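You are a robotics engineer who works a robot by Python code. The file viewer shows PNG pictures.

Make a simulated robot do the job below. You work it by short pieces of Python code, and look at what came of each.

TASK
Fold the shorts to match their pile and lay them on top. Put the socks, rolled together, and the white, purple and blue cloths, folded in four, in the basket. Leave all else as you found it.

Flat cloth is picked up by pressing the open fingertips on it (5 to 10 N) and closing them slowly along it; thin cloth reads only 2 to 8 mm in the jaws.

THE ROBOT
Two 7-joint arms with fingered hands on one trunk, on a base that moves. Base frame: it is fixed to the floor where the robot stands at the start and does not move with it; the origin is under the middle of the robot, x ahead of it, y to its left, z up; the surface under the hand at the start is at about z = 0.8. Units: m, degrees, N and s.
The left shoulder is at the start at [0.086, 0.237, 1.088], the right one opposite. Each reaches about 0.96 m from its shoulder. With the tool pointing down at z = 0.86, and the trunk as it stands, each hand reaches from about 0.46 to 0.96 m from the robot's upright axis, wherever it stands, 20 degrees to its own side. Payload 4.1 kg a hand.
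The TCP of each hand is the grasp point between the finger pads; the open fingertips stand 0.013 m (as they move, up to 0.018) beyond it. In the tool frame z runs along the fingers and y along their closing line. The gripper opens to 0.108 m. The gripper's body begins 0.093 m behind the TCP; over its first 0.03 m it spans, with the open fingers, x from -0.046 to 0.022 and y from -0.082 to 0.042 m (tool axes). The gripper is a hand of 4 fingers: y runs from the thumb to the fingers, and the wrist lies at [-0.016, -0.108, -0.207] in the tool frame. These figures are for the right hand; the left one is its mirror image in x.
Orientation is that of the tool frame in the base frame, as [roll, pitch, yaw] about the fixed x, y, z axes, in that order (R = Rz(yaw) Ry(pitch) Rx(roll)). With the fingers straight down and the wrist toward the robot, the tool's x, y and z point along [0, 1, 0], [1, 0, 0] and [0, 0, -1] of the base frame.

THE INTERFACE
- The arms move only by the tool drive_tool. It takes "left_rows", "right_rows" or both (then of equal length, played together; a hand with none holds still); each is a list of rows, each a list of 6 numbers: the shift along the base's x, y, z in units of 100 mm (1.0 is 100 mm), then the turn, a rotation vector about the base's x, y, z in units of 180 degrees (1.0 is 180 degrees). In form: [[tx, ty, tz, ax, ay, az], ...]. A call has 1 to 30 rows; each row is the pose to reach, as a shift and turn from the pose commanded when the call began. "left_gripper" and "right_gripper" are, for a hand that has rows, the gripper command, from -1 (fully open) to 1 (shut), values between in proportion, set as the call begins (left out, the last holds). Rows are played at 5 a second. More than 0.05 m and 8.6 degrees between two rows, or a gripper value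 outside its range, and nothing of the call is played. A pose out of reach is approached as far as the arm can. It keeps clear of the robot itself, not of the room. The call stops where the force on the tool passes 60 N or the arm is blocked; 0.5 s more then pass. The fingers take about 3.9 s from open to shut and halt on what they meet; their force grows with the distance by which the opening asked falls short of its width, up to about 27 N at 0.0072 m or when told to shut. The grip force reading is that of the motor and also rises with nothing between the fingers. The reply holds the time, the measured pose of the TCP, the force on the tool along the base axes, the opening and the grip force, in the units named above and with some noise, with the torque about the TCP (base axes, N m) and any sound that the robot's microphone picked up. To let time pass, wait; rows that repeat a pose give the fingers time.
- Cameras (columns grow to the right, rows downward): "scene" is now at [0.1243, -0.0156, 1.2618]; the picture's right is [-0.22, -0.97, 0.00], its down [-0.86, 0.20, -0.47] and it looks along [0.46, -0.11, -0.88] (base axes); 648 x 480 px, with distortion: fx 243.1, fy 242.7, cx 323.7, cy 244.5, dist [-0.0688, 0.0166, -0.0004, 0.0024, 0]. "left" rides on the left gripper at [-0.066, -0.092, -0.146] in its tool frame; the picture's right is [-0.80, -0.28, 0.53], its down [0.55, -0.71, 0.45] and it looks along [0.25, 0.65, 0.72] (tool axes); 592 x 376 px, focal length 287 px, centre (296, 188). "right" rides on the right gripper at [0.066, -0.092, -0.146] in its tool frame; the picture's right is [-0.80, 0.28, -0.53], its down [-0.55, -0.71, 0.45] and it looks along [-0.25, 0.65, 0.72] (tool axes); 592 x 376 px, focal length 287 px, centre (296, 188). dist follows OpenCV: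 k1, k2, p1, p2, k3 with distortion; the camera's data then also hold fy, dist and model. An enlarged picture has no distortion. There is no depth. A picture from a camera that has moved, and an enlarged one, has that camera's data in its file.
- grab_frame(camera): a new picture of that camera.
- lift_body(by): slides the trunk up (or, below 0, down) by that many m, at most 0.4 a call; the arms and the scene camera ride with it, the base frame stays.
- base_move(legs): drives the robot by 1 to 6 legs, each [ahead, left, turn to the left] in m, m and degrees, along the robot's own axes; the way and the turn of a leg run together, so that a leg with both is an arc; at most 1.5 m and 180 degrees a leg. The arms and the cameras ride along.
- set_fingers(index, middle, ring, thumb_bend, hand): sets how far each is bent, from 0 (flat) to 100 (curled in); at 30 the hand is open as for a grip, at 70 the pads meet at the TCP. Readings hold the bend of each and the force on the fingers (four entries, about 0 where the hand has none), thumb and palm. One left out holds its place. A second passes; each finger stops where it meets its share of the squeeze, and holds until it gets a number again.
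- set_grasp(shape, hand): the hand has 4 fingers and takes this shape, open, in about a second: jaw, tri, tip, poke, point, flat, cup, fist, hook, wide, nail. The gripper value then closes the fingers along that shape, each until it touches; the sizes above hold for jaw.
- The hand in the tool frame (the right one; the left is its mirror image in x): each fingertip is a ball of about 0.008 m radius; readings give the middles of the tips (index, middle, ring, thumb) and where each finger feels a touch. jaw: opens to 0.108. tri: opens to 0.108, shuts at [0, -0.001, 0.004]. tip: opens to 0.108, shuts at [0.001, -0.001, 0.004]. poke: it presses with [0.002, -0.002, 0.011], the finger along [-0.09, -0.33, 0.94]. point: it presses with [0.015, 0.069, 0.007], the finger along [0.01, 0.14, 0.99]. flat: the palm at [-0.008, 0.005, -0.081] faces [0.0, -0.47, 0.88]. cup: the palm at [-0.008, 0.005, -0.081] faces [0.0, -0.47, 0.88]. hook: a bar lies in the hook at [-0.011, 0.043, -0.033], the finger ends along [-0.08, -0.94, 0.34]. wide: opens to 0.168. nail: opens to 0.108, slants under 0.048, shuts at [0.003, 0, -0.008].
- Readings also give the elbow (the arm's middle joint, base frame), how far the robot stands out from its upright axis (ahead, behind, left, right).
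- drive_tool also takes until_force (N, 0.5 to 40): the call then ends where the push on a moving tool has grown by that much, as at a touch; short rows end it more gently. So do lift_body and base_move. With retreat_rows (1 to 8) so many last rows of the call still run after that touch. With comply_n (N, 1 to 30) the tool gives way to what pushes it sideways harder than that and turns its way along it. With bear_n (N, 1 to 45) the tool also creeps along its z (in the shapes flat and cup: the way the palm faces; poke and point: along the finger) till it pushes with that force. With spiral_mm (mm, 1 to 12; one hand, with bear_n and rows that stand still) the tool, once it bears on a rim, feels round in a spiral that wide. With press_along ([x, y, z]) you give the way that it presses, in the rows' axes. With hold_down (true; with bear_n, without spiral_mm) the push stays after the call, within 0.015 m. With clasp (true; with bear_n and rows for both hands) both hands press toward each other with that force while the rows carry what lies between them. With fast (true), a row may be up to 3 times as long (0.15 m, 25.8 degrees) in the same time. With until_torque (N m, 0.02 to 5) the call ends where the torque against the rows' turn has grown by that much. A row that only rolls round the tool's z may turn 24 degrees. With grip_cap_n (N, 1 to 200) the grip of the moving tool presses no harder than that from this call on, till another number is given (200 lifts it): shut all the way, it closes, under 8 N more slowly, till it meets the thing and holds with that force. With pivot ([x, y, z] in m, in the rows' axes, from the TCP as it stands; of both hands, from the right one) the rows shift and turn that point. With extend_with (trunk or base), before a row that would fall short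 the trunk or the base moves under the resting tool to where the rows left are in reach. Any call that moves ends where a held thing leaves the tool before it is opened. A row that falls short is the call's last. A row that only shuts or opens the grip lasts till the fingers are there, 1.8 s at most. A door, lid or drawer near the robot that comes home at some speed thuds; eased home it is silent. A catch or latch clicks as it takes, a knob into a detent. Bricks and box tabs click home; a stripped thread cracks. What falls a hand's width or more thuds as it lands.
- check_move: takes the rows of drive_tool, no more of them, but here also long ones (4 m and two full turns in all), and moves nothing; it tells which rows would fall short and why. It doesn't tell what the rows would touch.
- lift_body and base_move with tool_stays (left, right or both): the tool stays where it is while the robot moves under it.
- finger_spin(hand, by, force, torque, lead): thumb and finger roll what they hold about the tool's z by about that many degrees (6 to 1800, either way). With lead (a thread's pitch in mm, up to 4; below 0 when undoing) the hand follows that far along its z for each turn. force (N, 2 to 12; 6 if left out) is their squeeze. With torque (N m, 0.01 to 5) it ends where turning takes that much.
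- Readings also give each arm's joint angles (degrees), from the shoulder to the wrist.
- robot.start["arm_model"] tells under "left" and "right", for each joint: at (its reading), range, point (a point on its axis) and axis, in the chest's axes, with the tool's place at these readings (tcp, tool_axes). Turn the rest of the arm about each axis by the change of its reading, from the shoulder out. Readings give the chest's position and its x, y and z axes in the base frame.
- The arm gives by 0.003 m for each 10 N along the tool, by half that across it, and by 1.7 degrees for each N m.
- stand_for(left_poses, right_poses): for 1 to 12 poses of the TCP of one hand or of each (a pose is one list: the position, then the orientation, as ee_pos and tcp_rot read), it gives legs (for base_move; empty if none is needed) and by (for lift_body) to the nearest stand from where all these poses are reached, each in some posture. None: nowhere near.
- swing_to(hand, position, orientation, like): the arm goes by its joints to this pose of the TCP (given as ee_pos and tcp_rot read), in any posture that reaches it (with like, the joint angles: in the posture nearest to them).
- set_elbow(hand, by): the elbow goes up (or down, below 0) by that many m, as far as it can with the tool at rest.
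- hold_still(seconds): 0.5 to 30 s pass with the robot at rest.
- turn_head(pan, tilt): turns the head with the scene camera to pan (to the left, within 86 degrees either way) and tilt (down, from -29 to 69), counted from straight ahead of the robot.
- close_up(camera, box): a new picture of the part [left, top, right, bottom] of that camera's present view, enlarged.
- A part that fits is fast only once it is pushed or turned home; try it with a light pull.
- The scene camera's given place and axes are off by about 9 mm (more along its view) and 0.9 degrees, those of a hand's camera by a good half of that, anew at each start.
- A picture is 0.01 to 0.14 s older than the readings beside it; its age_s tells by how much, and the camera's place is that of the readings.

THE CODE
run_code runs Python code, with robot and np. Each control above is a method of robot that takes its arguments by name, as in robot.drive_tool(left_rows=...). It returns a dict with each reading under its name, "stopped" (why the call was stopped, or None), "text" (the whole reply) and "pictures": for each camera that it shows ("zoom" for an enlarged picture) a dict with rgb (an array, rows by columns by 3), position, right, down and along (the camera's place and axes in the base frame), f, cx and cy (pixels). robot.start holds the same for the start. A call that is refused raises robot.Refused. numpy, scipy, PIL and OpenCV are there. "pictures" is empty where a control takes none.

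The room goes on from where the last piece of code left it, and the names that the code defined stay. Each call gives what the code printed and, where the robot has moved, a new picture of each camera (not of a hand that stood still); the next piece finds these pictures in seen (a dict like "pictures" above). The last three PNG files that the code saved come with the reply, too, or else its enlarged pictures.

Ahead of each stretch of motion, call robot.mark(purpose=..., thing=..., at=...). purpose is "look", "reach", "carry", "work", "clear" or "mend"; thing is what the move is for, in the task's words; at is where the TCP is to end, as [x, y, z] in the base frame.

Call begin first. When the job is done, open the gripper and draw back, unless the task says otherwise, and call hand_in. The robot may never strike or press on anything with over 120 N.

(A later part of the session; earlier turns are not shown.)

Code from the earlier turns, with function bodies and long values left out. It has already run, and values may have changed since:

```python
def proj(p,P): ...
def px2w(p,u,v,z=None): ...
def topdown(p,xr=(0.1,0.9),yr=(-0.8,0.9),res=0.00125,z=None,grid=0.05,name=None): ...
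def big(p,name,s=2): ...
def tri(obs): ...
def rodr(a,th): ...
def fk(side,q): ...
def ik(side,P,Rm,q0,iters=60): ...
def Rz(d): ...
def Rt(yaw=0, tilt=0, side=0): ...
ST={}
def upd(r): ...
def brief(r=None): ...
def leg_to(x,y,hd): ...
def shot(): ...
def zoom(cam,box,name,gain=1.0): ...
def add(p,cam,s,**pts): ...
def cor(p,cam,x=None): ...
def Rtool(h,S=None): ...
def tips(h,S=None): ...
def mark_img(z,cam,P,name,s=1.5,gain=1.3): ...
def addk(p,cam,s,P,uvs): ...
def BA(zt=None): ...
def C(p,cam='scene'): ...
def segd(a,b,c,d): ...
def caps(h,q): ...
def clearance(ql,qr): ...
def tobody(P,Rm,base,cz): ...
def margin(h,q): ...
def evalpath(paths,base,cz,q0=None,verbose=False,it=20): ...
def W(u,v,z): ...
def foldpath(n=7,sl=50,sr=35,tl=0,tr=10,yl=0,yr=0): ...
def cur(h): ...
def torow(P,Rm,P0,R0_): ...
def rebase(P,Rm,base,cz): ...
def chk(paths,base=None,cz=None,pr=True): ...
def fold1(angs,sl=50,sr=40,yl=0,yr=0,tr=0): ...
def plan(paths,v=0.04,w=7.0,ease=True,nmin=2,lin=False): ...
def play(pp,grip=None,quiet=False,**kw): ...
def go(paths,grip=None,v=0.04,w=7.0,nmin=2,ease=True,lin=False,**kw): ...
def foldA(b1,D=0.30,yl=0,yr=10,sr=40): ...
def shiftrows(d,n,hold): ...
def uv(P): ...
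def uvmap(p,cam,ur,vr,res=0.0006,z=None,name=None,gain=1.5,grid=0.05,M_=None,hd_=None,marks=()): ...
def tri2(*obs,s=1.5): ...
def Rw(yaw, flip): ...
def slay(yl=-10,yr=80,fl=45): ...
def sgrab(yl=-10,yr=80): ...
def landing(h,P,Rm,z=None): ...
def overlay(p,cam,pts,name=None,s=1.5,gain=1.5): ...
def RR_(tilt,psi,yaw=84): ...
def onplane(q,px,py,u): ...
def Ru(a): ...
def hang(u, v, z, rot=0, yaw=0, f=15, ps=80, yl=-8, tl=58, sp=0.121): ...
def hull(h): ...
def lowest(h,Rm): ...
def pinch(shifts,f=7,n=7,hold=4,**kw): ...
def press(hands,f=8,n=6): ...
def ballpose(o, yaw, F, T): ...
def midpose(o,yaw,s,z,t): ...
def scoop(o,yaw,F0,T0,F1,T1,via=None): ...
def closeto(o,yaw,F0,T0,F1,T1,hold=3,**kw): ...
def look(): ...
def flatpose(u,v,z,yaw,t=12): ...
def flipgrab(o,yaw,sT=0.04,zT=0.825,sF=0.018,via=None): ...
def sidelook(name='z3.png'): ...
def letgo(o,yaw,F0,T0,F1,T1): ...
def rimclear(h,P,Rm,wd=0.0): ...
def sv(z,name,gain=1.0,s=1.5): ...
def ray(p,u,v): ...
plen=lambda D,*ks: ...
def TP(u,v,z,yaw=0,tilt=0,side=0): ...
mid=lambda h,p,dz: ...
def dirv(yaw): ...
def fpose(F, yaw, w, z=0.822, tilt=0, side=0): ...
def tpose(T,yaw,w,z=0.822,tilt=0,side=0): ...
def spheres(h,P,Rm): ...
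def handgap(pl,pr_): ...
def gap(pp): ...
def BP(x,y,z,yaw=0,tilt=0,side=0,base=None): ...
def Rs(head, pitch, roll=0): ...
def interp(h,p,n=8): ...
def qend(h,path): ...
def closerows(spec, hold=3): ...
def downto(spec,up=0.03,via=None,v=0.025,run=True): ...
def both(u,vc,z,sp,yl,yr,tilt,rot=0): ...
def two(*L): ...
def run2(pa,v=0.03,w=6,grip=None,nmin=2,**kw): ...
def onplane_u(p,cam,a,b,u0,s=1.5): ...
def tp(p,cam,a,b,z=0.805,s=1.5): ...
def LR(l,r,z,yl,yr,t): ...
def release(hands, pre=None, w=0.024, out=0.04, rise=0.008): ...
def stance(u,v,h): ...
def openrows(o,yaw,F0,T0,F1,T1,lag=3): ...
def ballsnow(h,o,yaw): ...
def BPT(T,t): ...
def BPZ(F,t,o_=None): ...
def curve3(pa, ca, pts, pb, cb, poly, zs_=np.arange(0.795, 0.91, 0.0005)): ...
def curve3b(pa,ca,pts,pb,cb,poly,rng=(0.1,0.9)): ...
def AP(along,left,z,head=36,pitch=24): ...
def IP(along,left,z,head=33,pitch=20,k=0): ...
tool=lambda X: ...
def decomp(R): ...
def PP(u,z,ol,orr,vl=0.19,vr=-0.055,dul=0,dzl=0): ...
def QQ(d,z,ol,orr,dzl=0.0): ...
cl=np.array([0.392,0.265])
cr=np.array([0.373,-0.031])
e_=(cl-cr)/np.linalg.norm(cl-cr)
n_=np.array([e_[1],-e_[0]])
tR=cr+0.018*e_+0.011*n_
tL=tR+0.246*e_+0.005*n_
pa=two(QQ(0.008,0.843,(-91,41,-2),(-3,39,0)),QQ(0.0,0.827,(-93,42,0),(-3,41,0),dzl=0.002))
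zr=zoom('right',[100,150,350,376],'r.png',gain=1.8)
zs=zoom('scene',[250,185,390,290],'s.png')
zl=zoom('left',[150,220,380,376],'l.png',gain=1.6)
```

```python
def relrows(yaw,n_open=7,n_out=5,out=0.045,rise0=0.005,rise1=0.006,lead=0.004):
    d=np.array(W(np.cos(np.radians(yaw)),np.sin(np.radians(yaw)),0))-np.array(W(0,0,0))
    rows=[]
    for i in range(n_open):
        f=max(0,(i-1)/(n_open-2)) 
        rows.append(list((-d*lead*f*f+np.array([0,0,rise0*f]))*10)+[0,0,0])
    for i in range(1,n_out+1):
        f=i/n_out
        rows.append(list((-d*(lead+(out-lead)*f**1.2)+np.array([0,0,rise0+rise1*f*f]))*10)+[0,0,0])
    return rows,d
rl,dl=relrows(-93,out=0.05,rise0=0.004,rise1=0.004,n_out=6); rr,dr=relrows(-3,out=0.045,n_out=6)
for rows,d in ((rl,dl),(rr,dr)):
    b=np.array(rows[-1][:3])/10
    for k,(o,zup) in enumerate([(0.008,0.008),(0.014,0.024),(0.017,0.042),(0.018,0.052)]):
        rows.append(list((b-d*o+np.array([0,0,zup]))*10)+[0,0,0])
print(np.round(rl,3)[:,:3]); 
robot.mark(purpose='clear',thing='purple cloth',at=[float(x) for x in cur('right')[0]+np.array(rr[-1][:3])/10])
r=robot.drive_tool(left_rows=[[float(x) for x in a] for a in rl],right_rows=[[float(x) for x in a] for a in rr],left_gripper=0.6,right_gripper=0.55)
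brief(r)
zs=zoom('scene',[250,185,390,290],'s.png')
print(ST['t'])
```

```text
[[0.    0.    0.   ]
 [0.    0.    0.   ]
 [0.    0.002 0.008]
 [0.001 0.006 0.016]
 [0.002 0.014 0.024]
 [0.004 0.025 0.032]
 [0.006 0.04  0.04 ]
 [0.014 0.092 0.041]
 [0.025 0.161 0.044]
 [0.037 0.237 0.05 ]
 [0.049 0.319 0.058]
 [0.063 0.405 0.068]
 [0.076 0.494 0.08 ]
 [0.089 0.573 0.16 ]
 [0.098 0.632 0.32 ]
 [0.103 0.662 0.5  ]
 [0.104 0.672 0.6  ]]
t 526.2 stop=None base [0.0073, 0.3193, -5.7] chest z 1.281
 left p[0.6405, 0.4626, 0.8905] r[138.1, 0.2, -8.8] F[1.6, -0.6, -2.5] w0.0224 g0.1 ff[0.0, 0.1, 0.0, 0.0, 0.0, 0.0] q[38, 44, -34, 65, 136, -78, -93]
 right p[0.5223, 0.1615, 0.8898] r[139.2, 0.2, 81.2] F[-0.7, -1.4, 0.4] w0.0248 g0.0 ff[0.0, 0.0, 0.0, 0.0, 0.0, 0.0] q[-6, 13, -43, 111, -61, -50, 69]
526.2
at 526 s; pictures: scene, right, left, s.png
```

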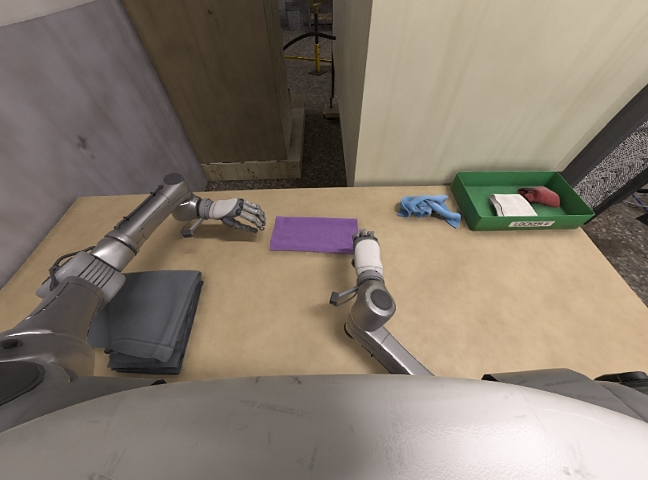

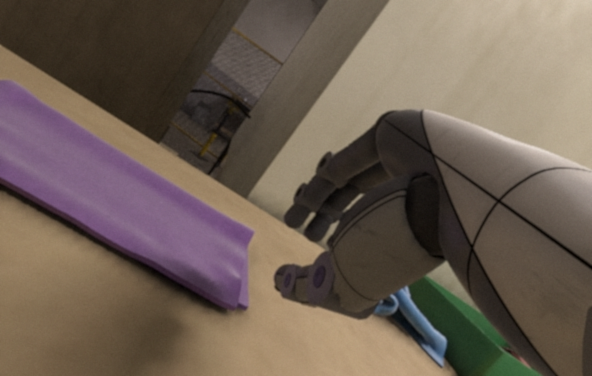

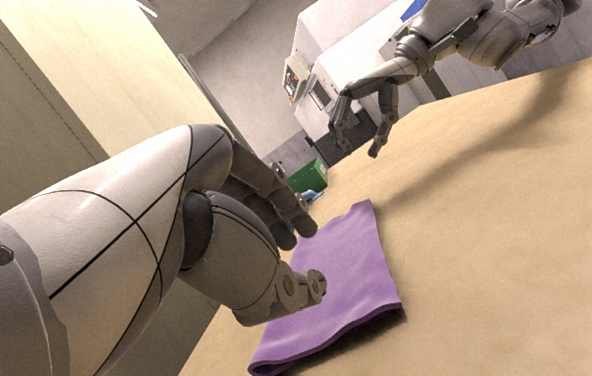

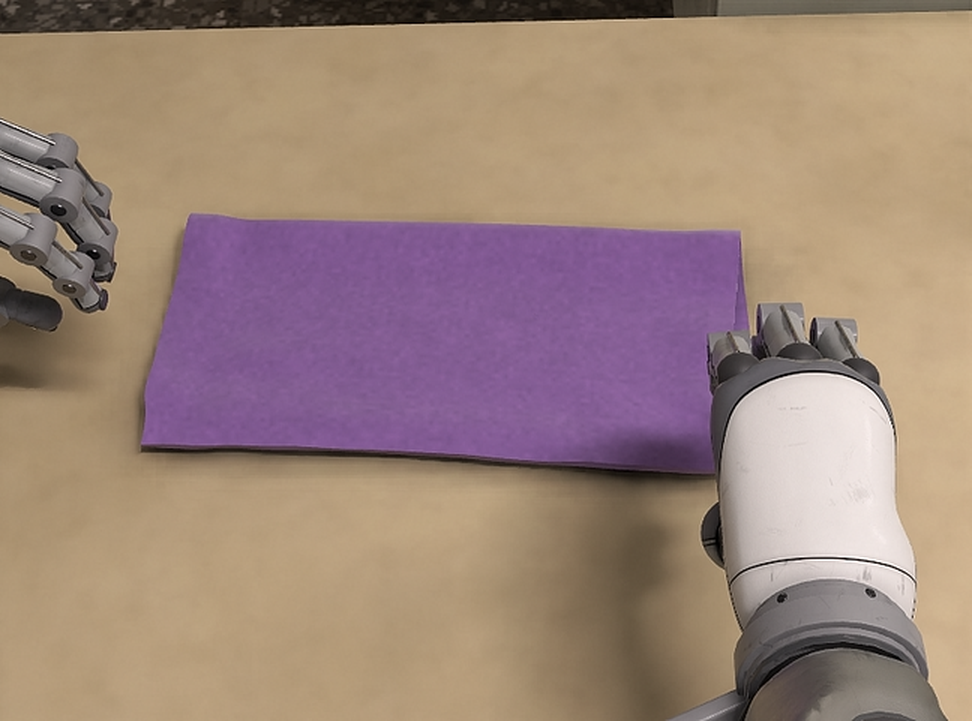

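```python
for nm,(a,b,z) in dict(NL=(142,445,0.808),FL=(190,216,0.816),FR=(739,232,0.814),Rm=(748,325,0.804),Rtop=(735,325,0.81),N=(600,466,0.808)).items():
    print(nm,tp(zs,'scene',a,b,z=z))
zr=zoom('right',[150,200,310,330],'r.png',gain=1.8)
zl=zoom('left',[230,180,430,376],'l.png',gain=1.2)
print('R cam lower corner',tp(seen['right'],'right',248,306,z=0.804,s=1),'top corner',tp(seen['right'],'right',238,305,z=0.808,s=1),'fold',tp(seen['right'],'right',252,232,z=0.812,s=1))
print('L cam',tp(seen['left'],'left',401,304,z=0.808,s=1),tp(seen['left'],'left',370,200,z=0.808,s=1),tp(seen['left'],'left',249,369,z=0.808,s=1))
print(ballpose((0,0),-91,(-0.023,0.8078),(0.039,0.815)))
```

```text
NL [0.3807 0.2754]
FL [0.5258 0.2641]
FR [ 0.5062 -0.0329]
Rm [ 0.4504 -0.0331]
Rtop [ 0.4459 -0.0253]
N [0.3617 0.0486]
R cam lower corner [ 0.3726 -0.0323] top corner [ 0.3615 -0.0195] fold [ 0.5154 -0.0374]
L cam [0.3769 0.2707] [ 0.3535 -0.0126] [0.5327 0.2464]
(array([0.20389806, 0.21313137, 0.81497597]), array([[ 0.99296551, -0.11761356,  0.01365835],
       [-0.11840397, -0.98633694,  0.11454235],
       [ 0.        , -0.11535381, -0.99332447]]), np.float64(0.04691666444147748))
at 526 s; pictures: r.png, l.png
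```

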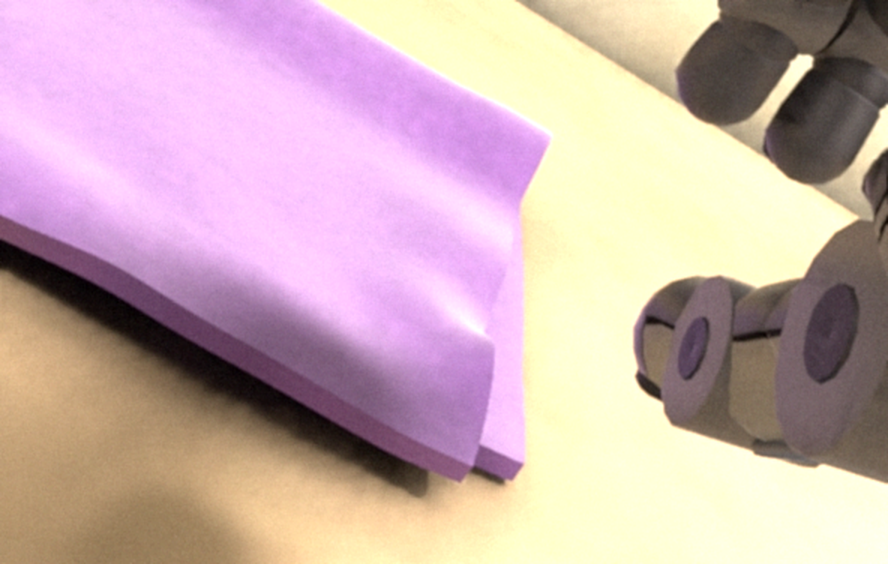

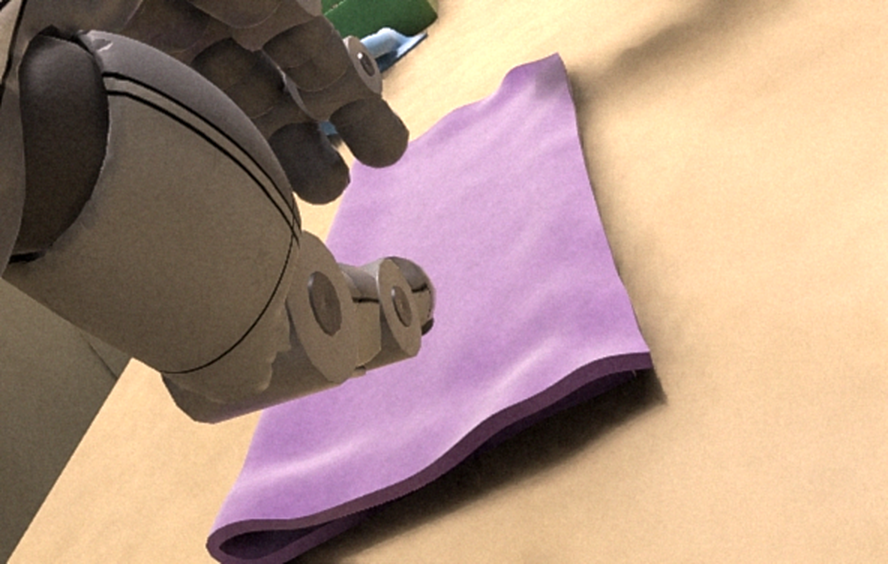

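```python
spec=((0.441,-0.032),-92.7,(-0.023,0.8078),(0.039,0.815),(0.0205,0.8085),(0.035,0.815))
P0,R0,w0=ballpose(*spec[:4])
print(uv(P0),w0,decomp(R0)[0])
pa={'left':[TP(0.425,0.19,0.912,-93,32,0),TP(0.437,0.05,0.895,-92.7,17,0),(P0+np.array([0,0,0.03]),R0),(P0,R0)],
    'right':[TP(0.315,-0.095,0.935,22,36,0),TP(0.35,-0.18,0.958,55,29,0),TP(0.405,-0.215,0.955,80,23,0),TP(0.415,-0.218,0.953,84,22,0)]}
pp=plan(pa,v=0.028,w=7.0)
print(len(pp['left']),chk(pa,pr=False),gap(pp))
evalpath(pa,ST['robot x, y, heading'],ST['chest position'][2],verbose=True)
```

```text
[ 0.4414 -0.0244  0.815 ] 0.04691666444147748 [ 5.8  0.  -0. ]
37 every row is in reach 0.113
0  l e0.000 [  63   34  -59   72  109  -95 -153] elb z1.17 r e0.000 [  1  -5 -23 126 -34 -96  95] elb z0.90 cl 0.24
1  l e0.000 [  75   10  -69   49  104  -95 -144] elb z1.19 r e0.000 [  9  21  -9 130  13 -97  74] elb z0.93 cl 0.18
2  l e0.000 [ 69  12 -76  64  90 -53 -36] elb z1.16 r e0.000 [ 18  43 -13 116  42 -82  59] elb z1.02 cl 0.13
3  l e0.000 [ 66   9 -73  58  86 -54 -40] elb z1.13 r e0.000 [ 21  50 -20 114  47 -75  59] elb z1.06 cl 0.14
at 526 s; pictures: scene
```

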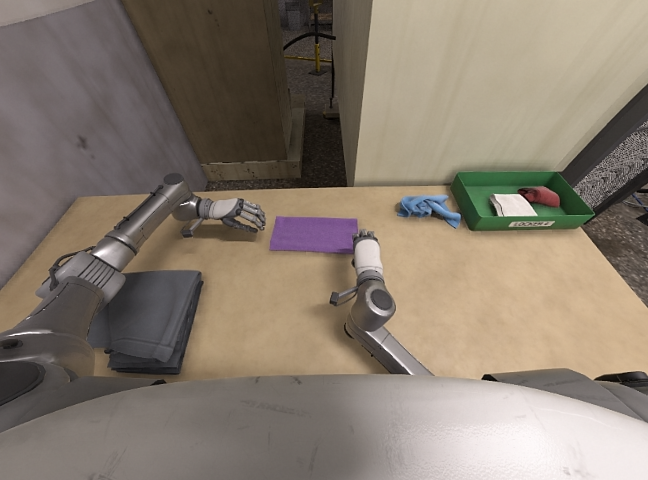

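```python
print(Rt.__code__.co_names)
R0=np.array([[0.,1,0],[1,0,0],[0,0,-1]])
print(TP(0.3,0,1,0,0,0)[1].round(4), decomp(cur('right')[1]))
import types
used=set()
def names(c):
    s=set(c.co_names)
    for k in c.co_consts:
        if isinstance(k,types.CodeType): s|=names(k)
    return s
for k,f in list(globals().items()):
    if isinstance(f,types.FunctionType) and f.__code__.co_filename.startswith('code'):
        used|=names(f.__code__)
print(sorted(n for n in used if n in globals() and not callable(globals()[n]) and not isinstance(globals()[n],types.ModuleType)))
```

```text
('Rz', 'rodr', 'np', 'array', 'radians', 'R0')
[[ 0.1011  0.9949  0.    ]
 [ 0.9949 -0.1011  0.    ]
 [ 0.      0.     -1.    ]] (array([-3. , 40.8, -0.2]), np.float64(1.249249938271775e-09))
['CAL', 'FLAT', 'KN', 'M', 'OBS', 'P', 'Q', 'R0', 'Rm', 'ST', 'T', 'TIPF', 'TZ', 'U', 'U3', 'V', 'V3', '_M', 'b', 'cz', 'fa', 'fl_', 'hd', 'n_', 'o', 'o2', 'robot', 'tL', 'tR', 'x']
at 526 s; pictures: none, as the robot has not moved
```

```python
Pa,Ra,wa=ballpose(*spec[:4])
print(uv(Pa),wa,decomp(Ra)[0])
pa={'left':[TP(0.425,0.19,0.912,-93,32,0),TP(0.437,0.05,0.895,-92.7,17,0),(Pa+np.array([0,0,0.03]),Ra),(Pa,Ra)],
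    'right':[TP(0.315,-0.095,0.935,22,36,0),TP(0.35,-0.18,0.958,55,29,0),TP(0.405,-0.215,0.955,80,23,0),TP(0.415,-0.218,0.953,84,22,0)]}
pp=plan(pa,v=0.028,w=7.0)
t_=chk(pa,pr=False); g_=gap(pp)
print(len(pp['left']),t_,g_)
evalpath(pa,ST['robot x, y, heading'],ST['chest position'][2],verbose=True)
if t_.startswith('every') and g_>0.03 and abs(decomp(Ra)[0][0]+92.7)<1:
    robot.mark(purpose='reach',thing='purple cloth',at=[float(x) for x in Pa])
    play(pp,grip={'left':wa,'right':0.045})
    print(ballsnow('left',spec[0],spec[1]),ST['right_elbow'])
    zs=zoom('scene',[250,185,410,305],'s.png')
    zr=zoom('right',[60,100,400,376],'r.png',gain=1.8)
```

```text
[ 0.4414 -0.0244  0.815 ] 0.04691666444147748 [-92.7  -6.6   0. ]
16 every row is in reach 0.109
0  l e0.000 [ 37  32 -26  80 108 -73 -70] elb z1.05 r e0.000 [ -1  49 -41 126 -26 -34  65] elb z1.01 cl 0.23
1  l e0.000 [ 48  22 -43  80  89 -62 -52] elb z1.07 r e0.000 [ 26  79 -61 108  -2  15  63] elb z1.21 cl 0.18
2  l e0.000 [ 62   9 -61  63  76 -63 -37] elb z1.11 r e0.000 [ 52  70 -81  75 -14  55  69] elb z1.23 cl 0.13
3  l e0.000 [ 61   7 -64  58  78 -59 -41] elb z1.11 r e0.000 [ 53  67 -80  68 -18  61  70] elb z1.22 cl 0.14
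t 530.5 stop=None base [0.0073, 0.3193, -5.7] chest z 1.282
 left p[0.6403, 0.1343, 0.8169] r[-173.5, -0.1, -9.0] F[0.1, 1.8, 3.1] w0.0459 g0.1 ff[3.2, 0.0, 0.0, 0.1, 0.0, 0.0] q[69, 12, -79, 62, 91, -49, -38]
 right p[0.5941, -0.053, 0.9534] r[157.7, -0.3, 168.2] F[0.4, 0.8, 1.3] w0.0435 g0.0 ff[0.1, 0.0, 0.0, 0.1, 0.1, 0.0] q[57, 69, -87, 72, -13, 58, 67]
((-0.024788956156805236, 0.8086), (0.037218010852495924, 0.8171)) [0.26, -0.26, 1.237]
at 531 s; pictures: scene, right, left, s.png, r.png
```

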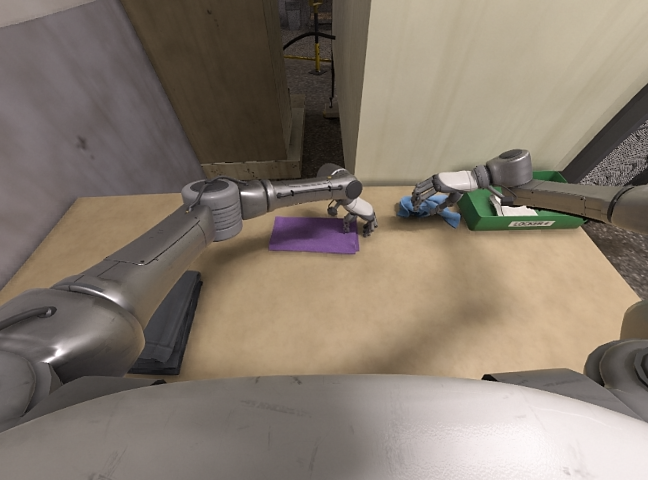

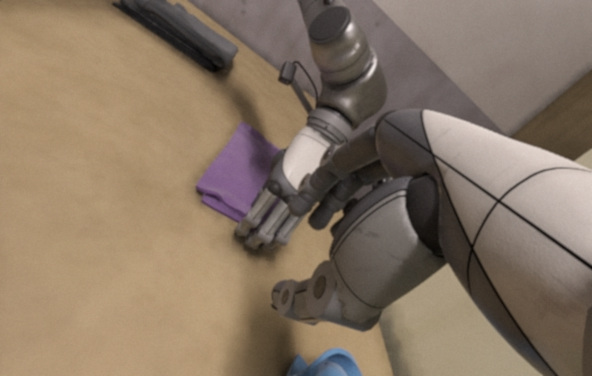

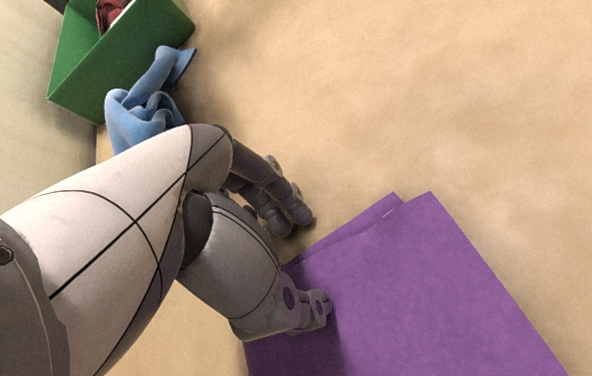

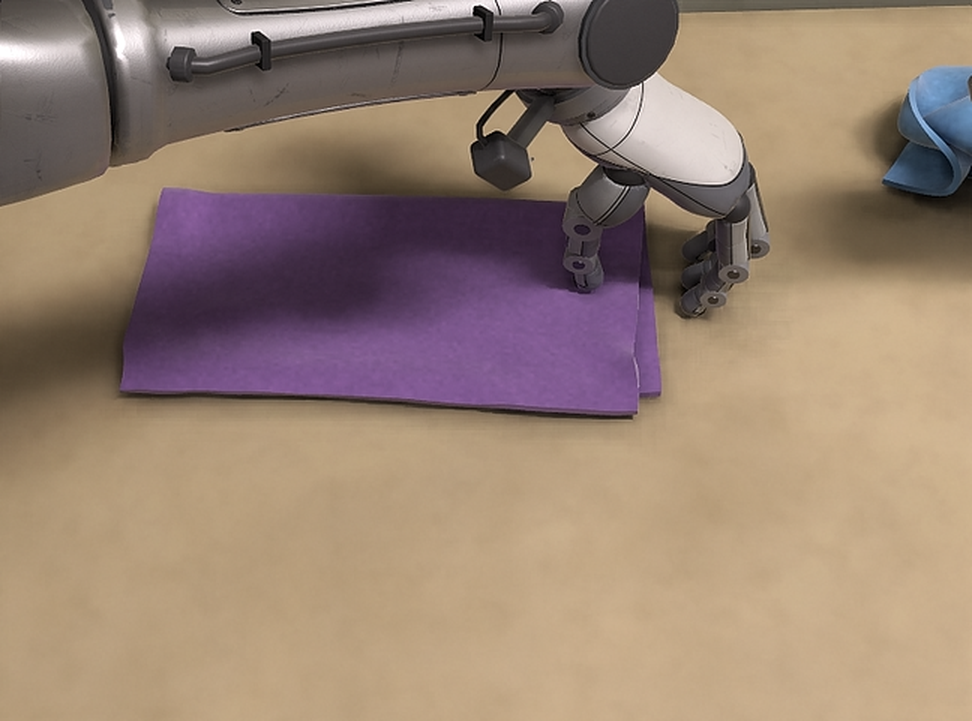

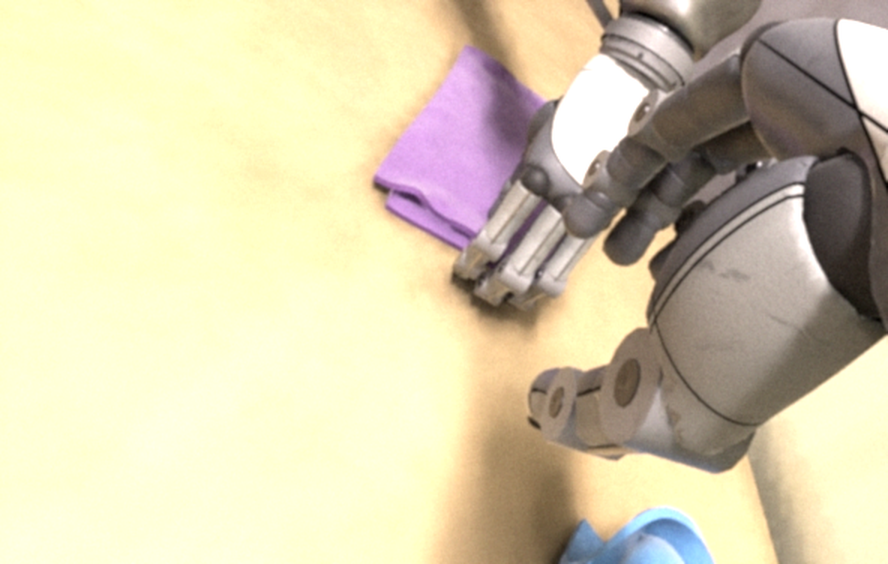

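```python
spec2=((0.441,-0.032),-92.7,(-0.023,0.8078),(0.039,0.815),(0.0225,0.8083),(0.037,0.815))
robot.mark(purpose='work',thing='purple cloth',at=[float(x) for x in TP(0.453,0.243,0.836)[0]])
play(closerows({'left':spec2},hold=4),grip={'left':0})
print(ballsnow('left',spec[0],spec[1]), decomp(cur('left')[1])[0],uv(cur('left')[0]))
zl=zoom('left',[200,170,450,376],'l.png',gain=1.3)
zr=zoom('right',[150,130,330,290],'r.png',gain=1.8)
```

```text
t 533.4 stop=None base [0.0073, 0.3193, -5.7] chest z 1.280
 left p[0.6433, 0.1576, 0.8139] r[-154.9, -0.4, -8.1] F[-0.3, 2.1, 4.8] w0.0000 g27.2 ff[2.1, 0.0, 0.0, 0.0, 0.0, 0.0] q[75, 6, -88, 56, 87, -59, -28]
 right p[0.5945, -0.0525, 0.9532] r[157.7, -0.3, 168.2] F[0.9, 0.7, 1.5] w0.0435 g0.0 ff[0.1, 0.0, 0.0, 0.0, 0.1, 0.1] q[57, 69, -87, 72, -13, 58, 67]
((0.02825535868723742, 0.80785), (0.04398787421788845, 0.8165)) [-92.3 -25.1   0.4] [ 0.4429 -0.0033  0.8139]
at 534 s; pictures: scene, left, l.png, r.png
```

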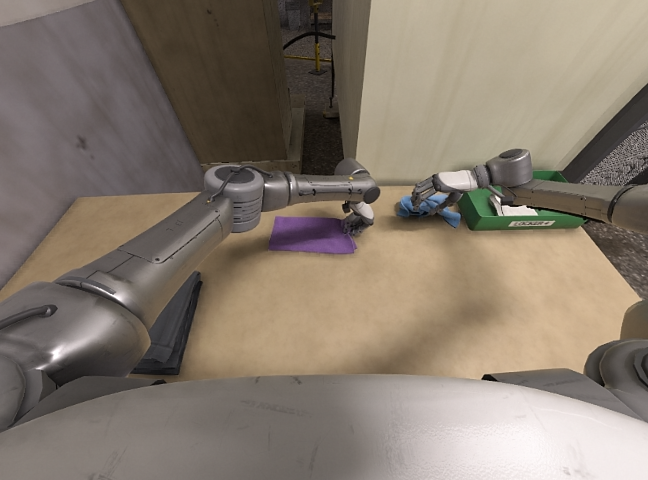

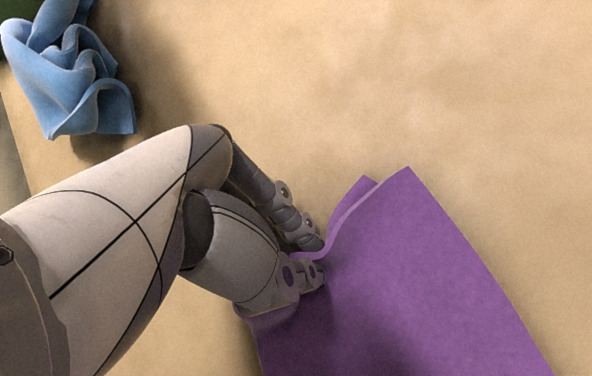

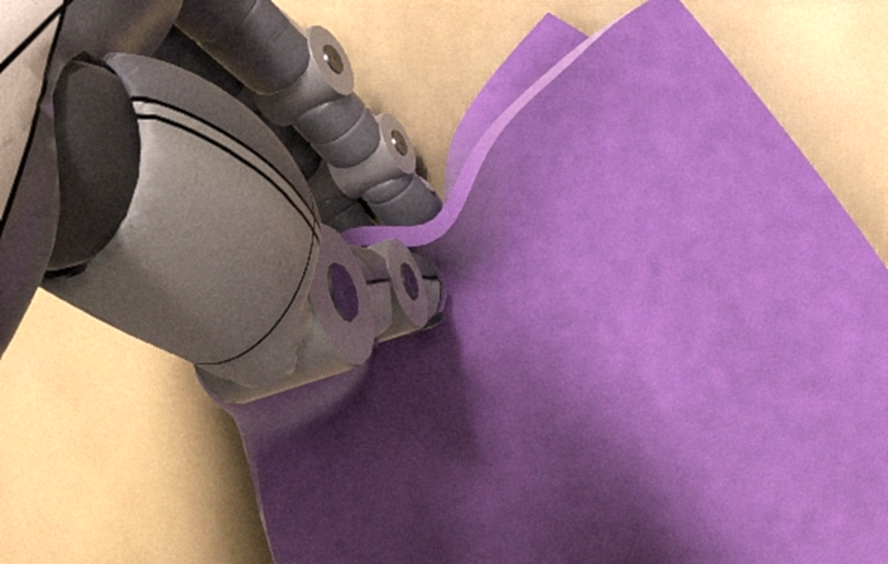

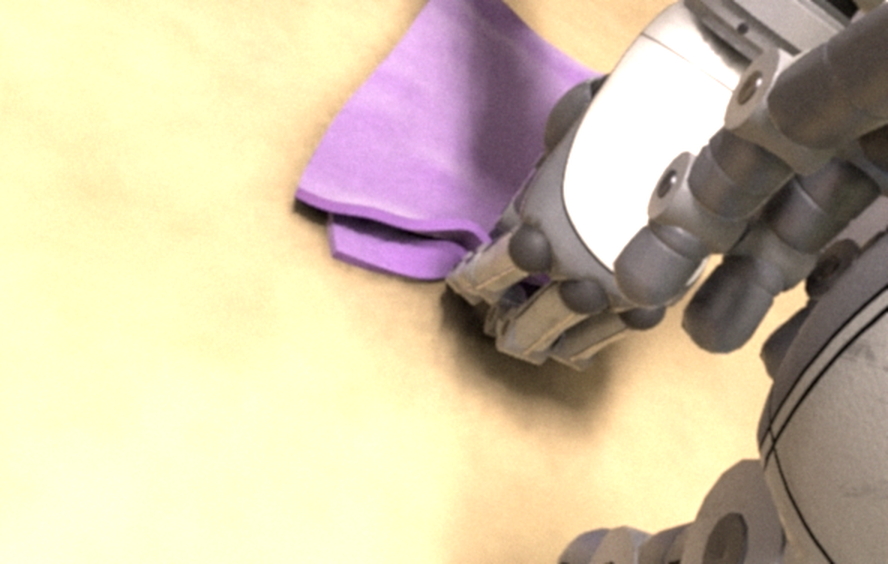

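```python
c2=np.array([0.4485,0.1175]); e2=np.array([np.sin(np.radians(2.7)),np.cos(np.radians(2.7))])
def ARC(a,rh,rv,tilt,z0=0.812,yaw=-92.7):
    p=c2-e2*rh*np.cos(np.radians(a))
    return TP(p[0],p[1],z0+rv*np.sin(np.radians(a)),yaw,tilt,0)
pa={'left':[ARC(22,0.117,0.112,-21),ARC(50,0.113,0.110,-11),ARC(85,0.11,0.108,5)]}
r=run2(pa,v=0.018,w=5)
zl=zoom('left',[200,140,500,376],'l.png',gain=1.3)
zr=zoom('right',[130,80,350,280],'r.png',gain=1.8)
zs=zoom('scene',[250,175,390,280],'s.png')
```

```text
every row is in reach gap 0.117 (np.float64(0.0), 9, 27)
t 537.1 stop=None base [0.0073, 0.3193, -5.7] chest z 1.281
 left p[0.6586, 0.2698, 0.9189] r[174.9, 0.2, -8.8] F[1.0, -0.4, -1.2] w0.0000 g26.9 ff[0.0, 0.0, 0.0, 0.0, 0.1, 0.0] q[66, 38, -70, 86, 104, -51, -45]
 right p[0.5946, -0.0527, 0.953] r[157.7, -0.3, 168.2] F[1.3, 0.3, 1.0] w0.0435 g0.1 ff[0.0, 0.1, 0.0, 0.0, 0.0, 0.1] q[56, 69, -87, 72, -13, 59, 67]
at 537 s; pictures: scene, left, l.png, r.png, s.png
```

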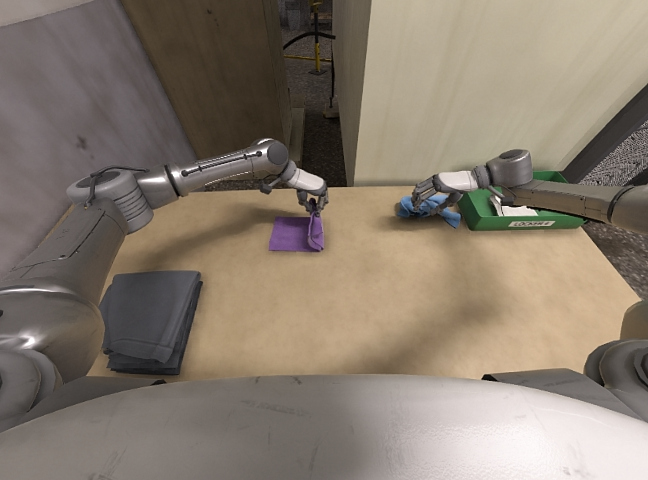

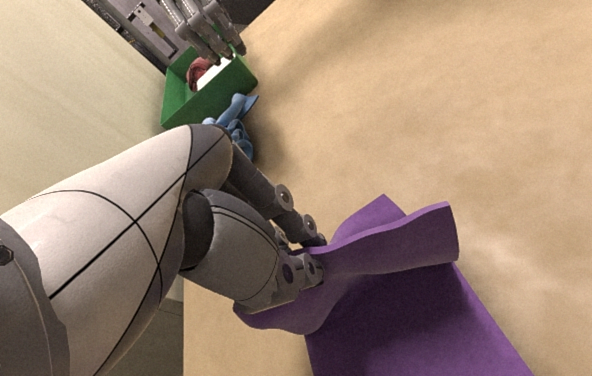

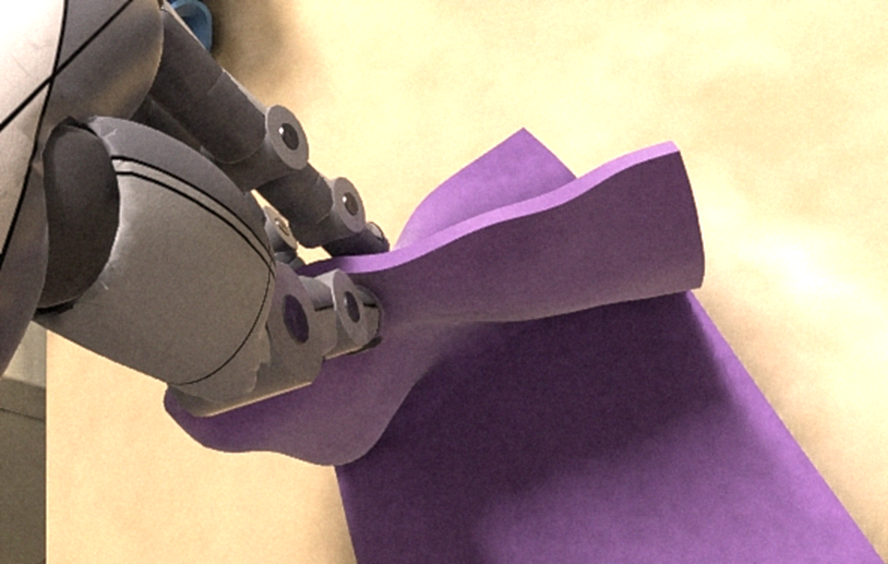

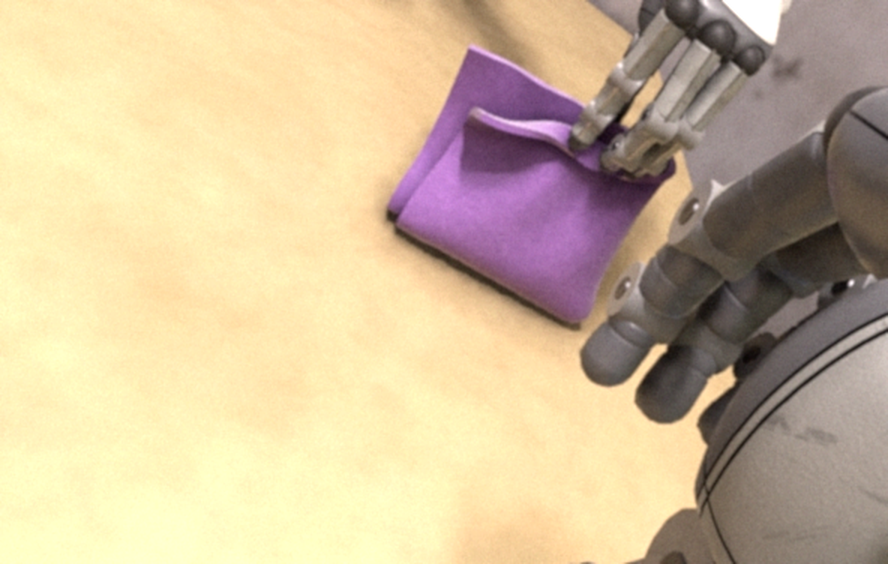

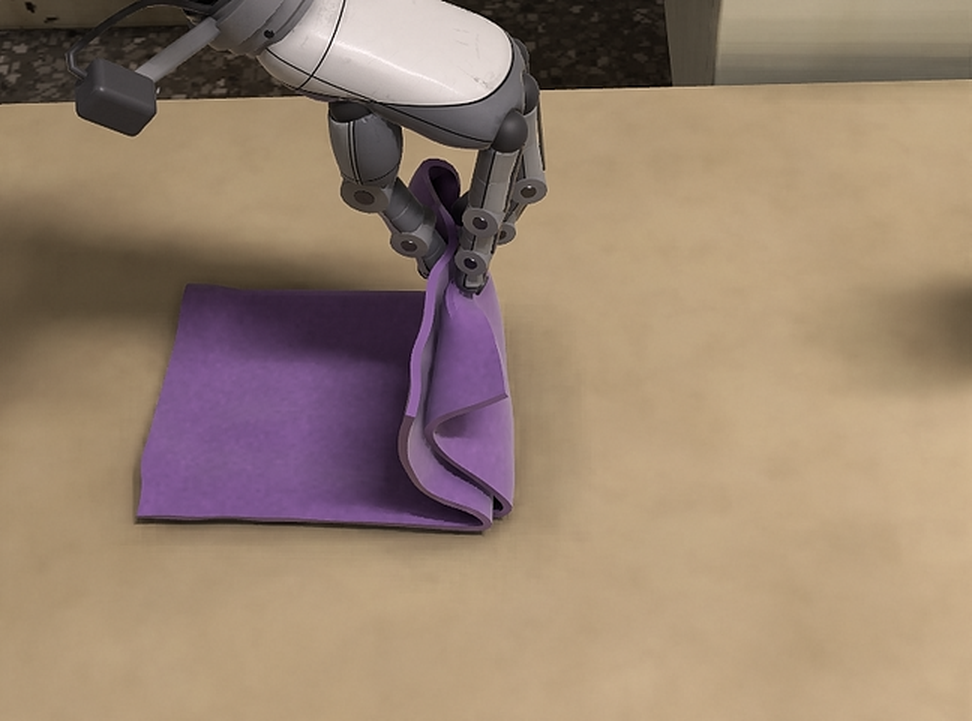

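```python
pa={'left':[TP(0.4525,0.170,0.905,-92.7,21,0),TP(0.4555,0.218,0.873,-92.7,34,0),TP(0.457,0.241,0.837,-92.7,42,0)]}
r=run2(pa,v=0.018,w=5)
zl=zoom('left',[150,160,480,376],'l.png',gain=1.3)
zr=zoom('right',[160,80,340,260],'r.png',gain=1.8)
zs=zoom('scene',[250,190,350,270],'s.png')
```

```text
every row is in reach gap 0.253 (np.float64(0.0), 9, 24)
t 540.8 stop=None base [0.0073, 0.3193, -5.7] chest z 1.281
 left p[0.6829, 0.399, 0.8374] r[138.0, -0.1, -8.5] F[1.0, 0.9, -1.8] w0.0000 g26.6 ff[0.0, 0.0, 0.0, 0.1, 0.0, 0.0] q[48, 30, -36, 38, 132, -83, -103]
 right p[0.5946, -0.0525, 0.9531] r[157.7, -0.3, 168.2] F[0.7, 0.3, 0.8] w0.0435 g0.0 ff[0.0, 0.1, 0.0, 0.0, 0.0, 0.0] q[56, 69, -87, 72, -13, 59, 67]
at 541 s; pictures: scene, left, l.png, r.png, s.png
```

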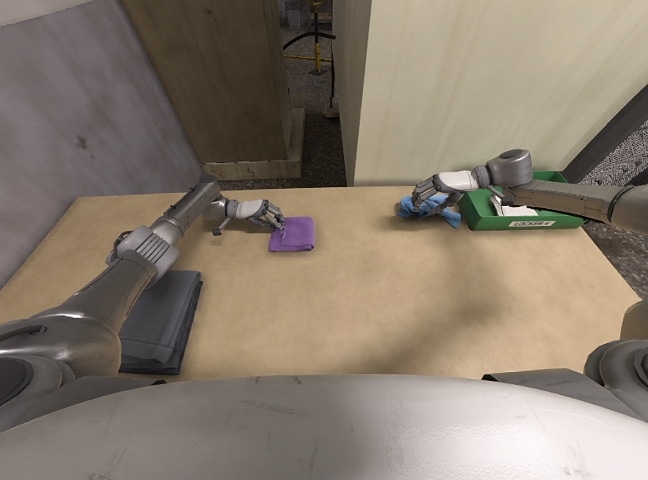

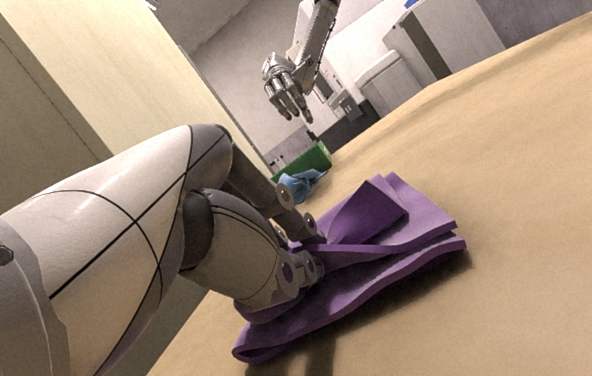

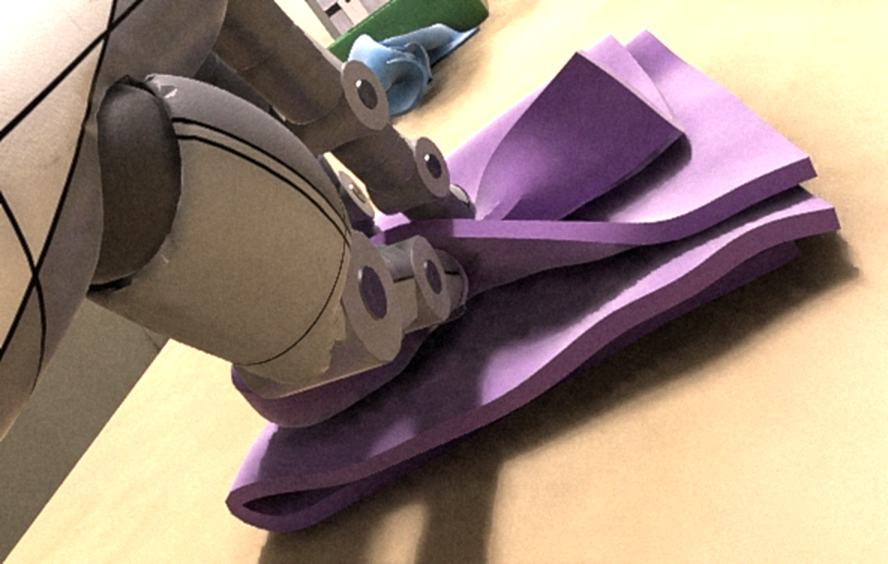

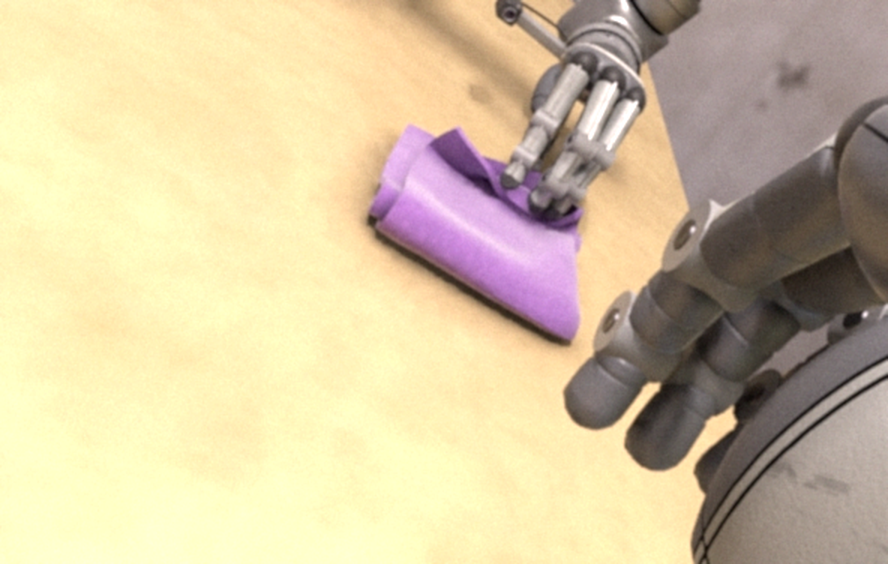

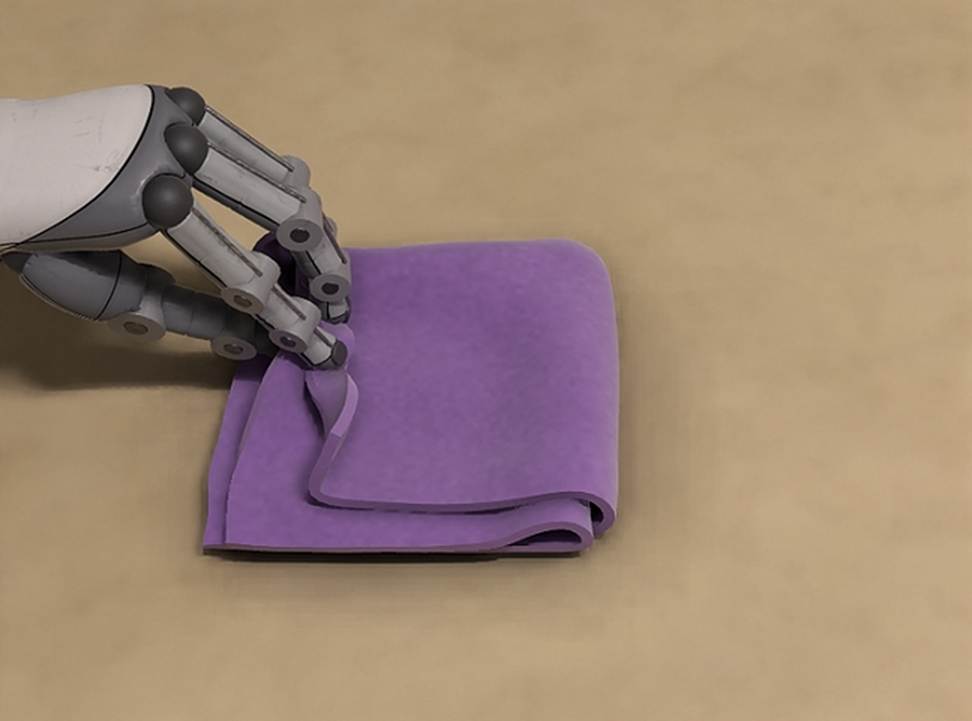

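```python
rl,dl=relrows(-92.7,out=0.055,rise0=0.004,rise1=0.005,n_out=6,lead=0.006)
b_=np.array(rl[-1][:3])/10
for (oo,zup) in [(0.008,0.008),(0.014,0.024),(0.017,0.042),(0.018,0.052)]:
    rl.append(list((b_-dl*oo+np.array([0,0,zup]))*10)+[0,0,0])
robot.mark(purpose='clear',thing='purple cloth',at=[float(x) for x in cur('left')[0]+np.array(rl[-1][:3])/10])
r=robot.drive_tool(left_rows=[[float(x) for x in a] for a in rl],left_gripper=0.55)
brief(r)
zl=zoom('left',[200,180,450,376],'l.png',gain=1.3)
zr=zoom('right',[200,90,320,230],'r.png',gain=1.8)
zs=zoom('scene',[250,190,350,270],'s.png')
```

```text
t 545.3 stop=None base [0.0073, 0.3193, -5.7] chest z 1.282
 left p[0.6934, 0.4712, 0.8986] r[138.0, -0.1, -8.4] F[1.3, -0.3, -2.4] w0.0238 g0.0 ff[0.0, 0.0, 0.0, 0.1, 0.1, 0.0] q[47, 39, -33, 45, 135, -88, -98]
 right p[0.5947, -0.0523, 0.953] r[157.7, -0.3, 168.2] F[0.6, 0.4, 0.2] w0.0435 g0.1 ff[0.0, 0.0, 0.1, 0.0, 0.0, 0.0] q[56, 69, -87, 72, -13, 59, 67]
at 545 s; pictures: scene, left, l.png, r.png, s.png
```

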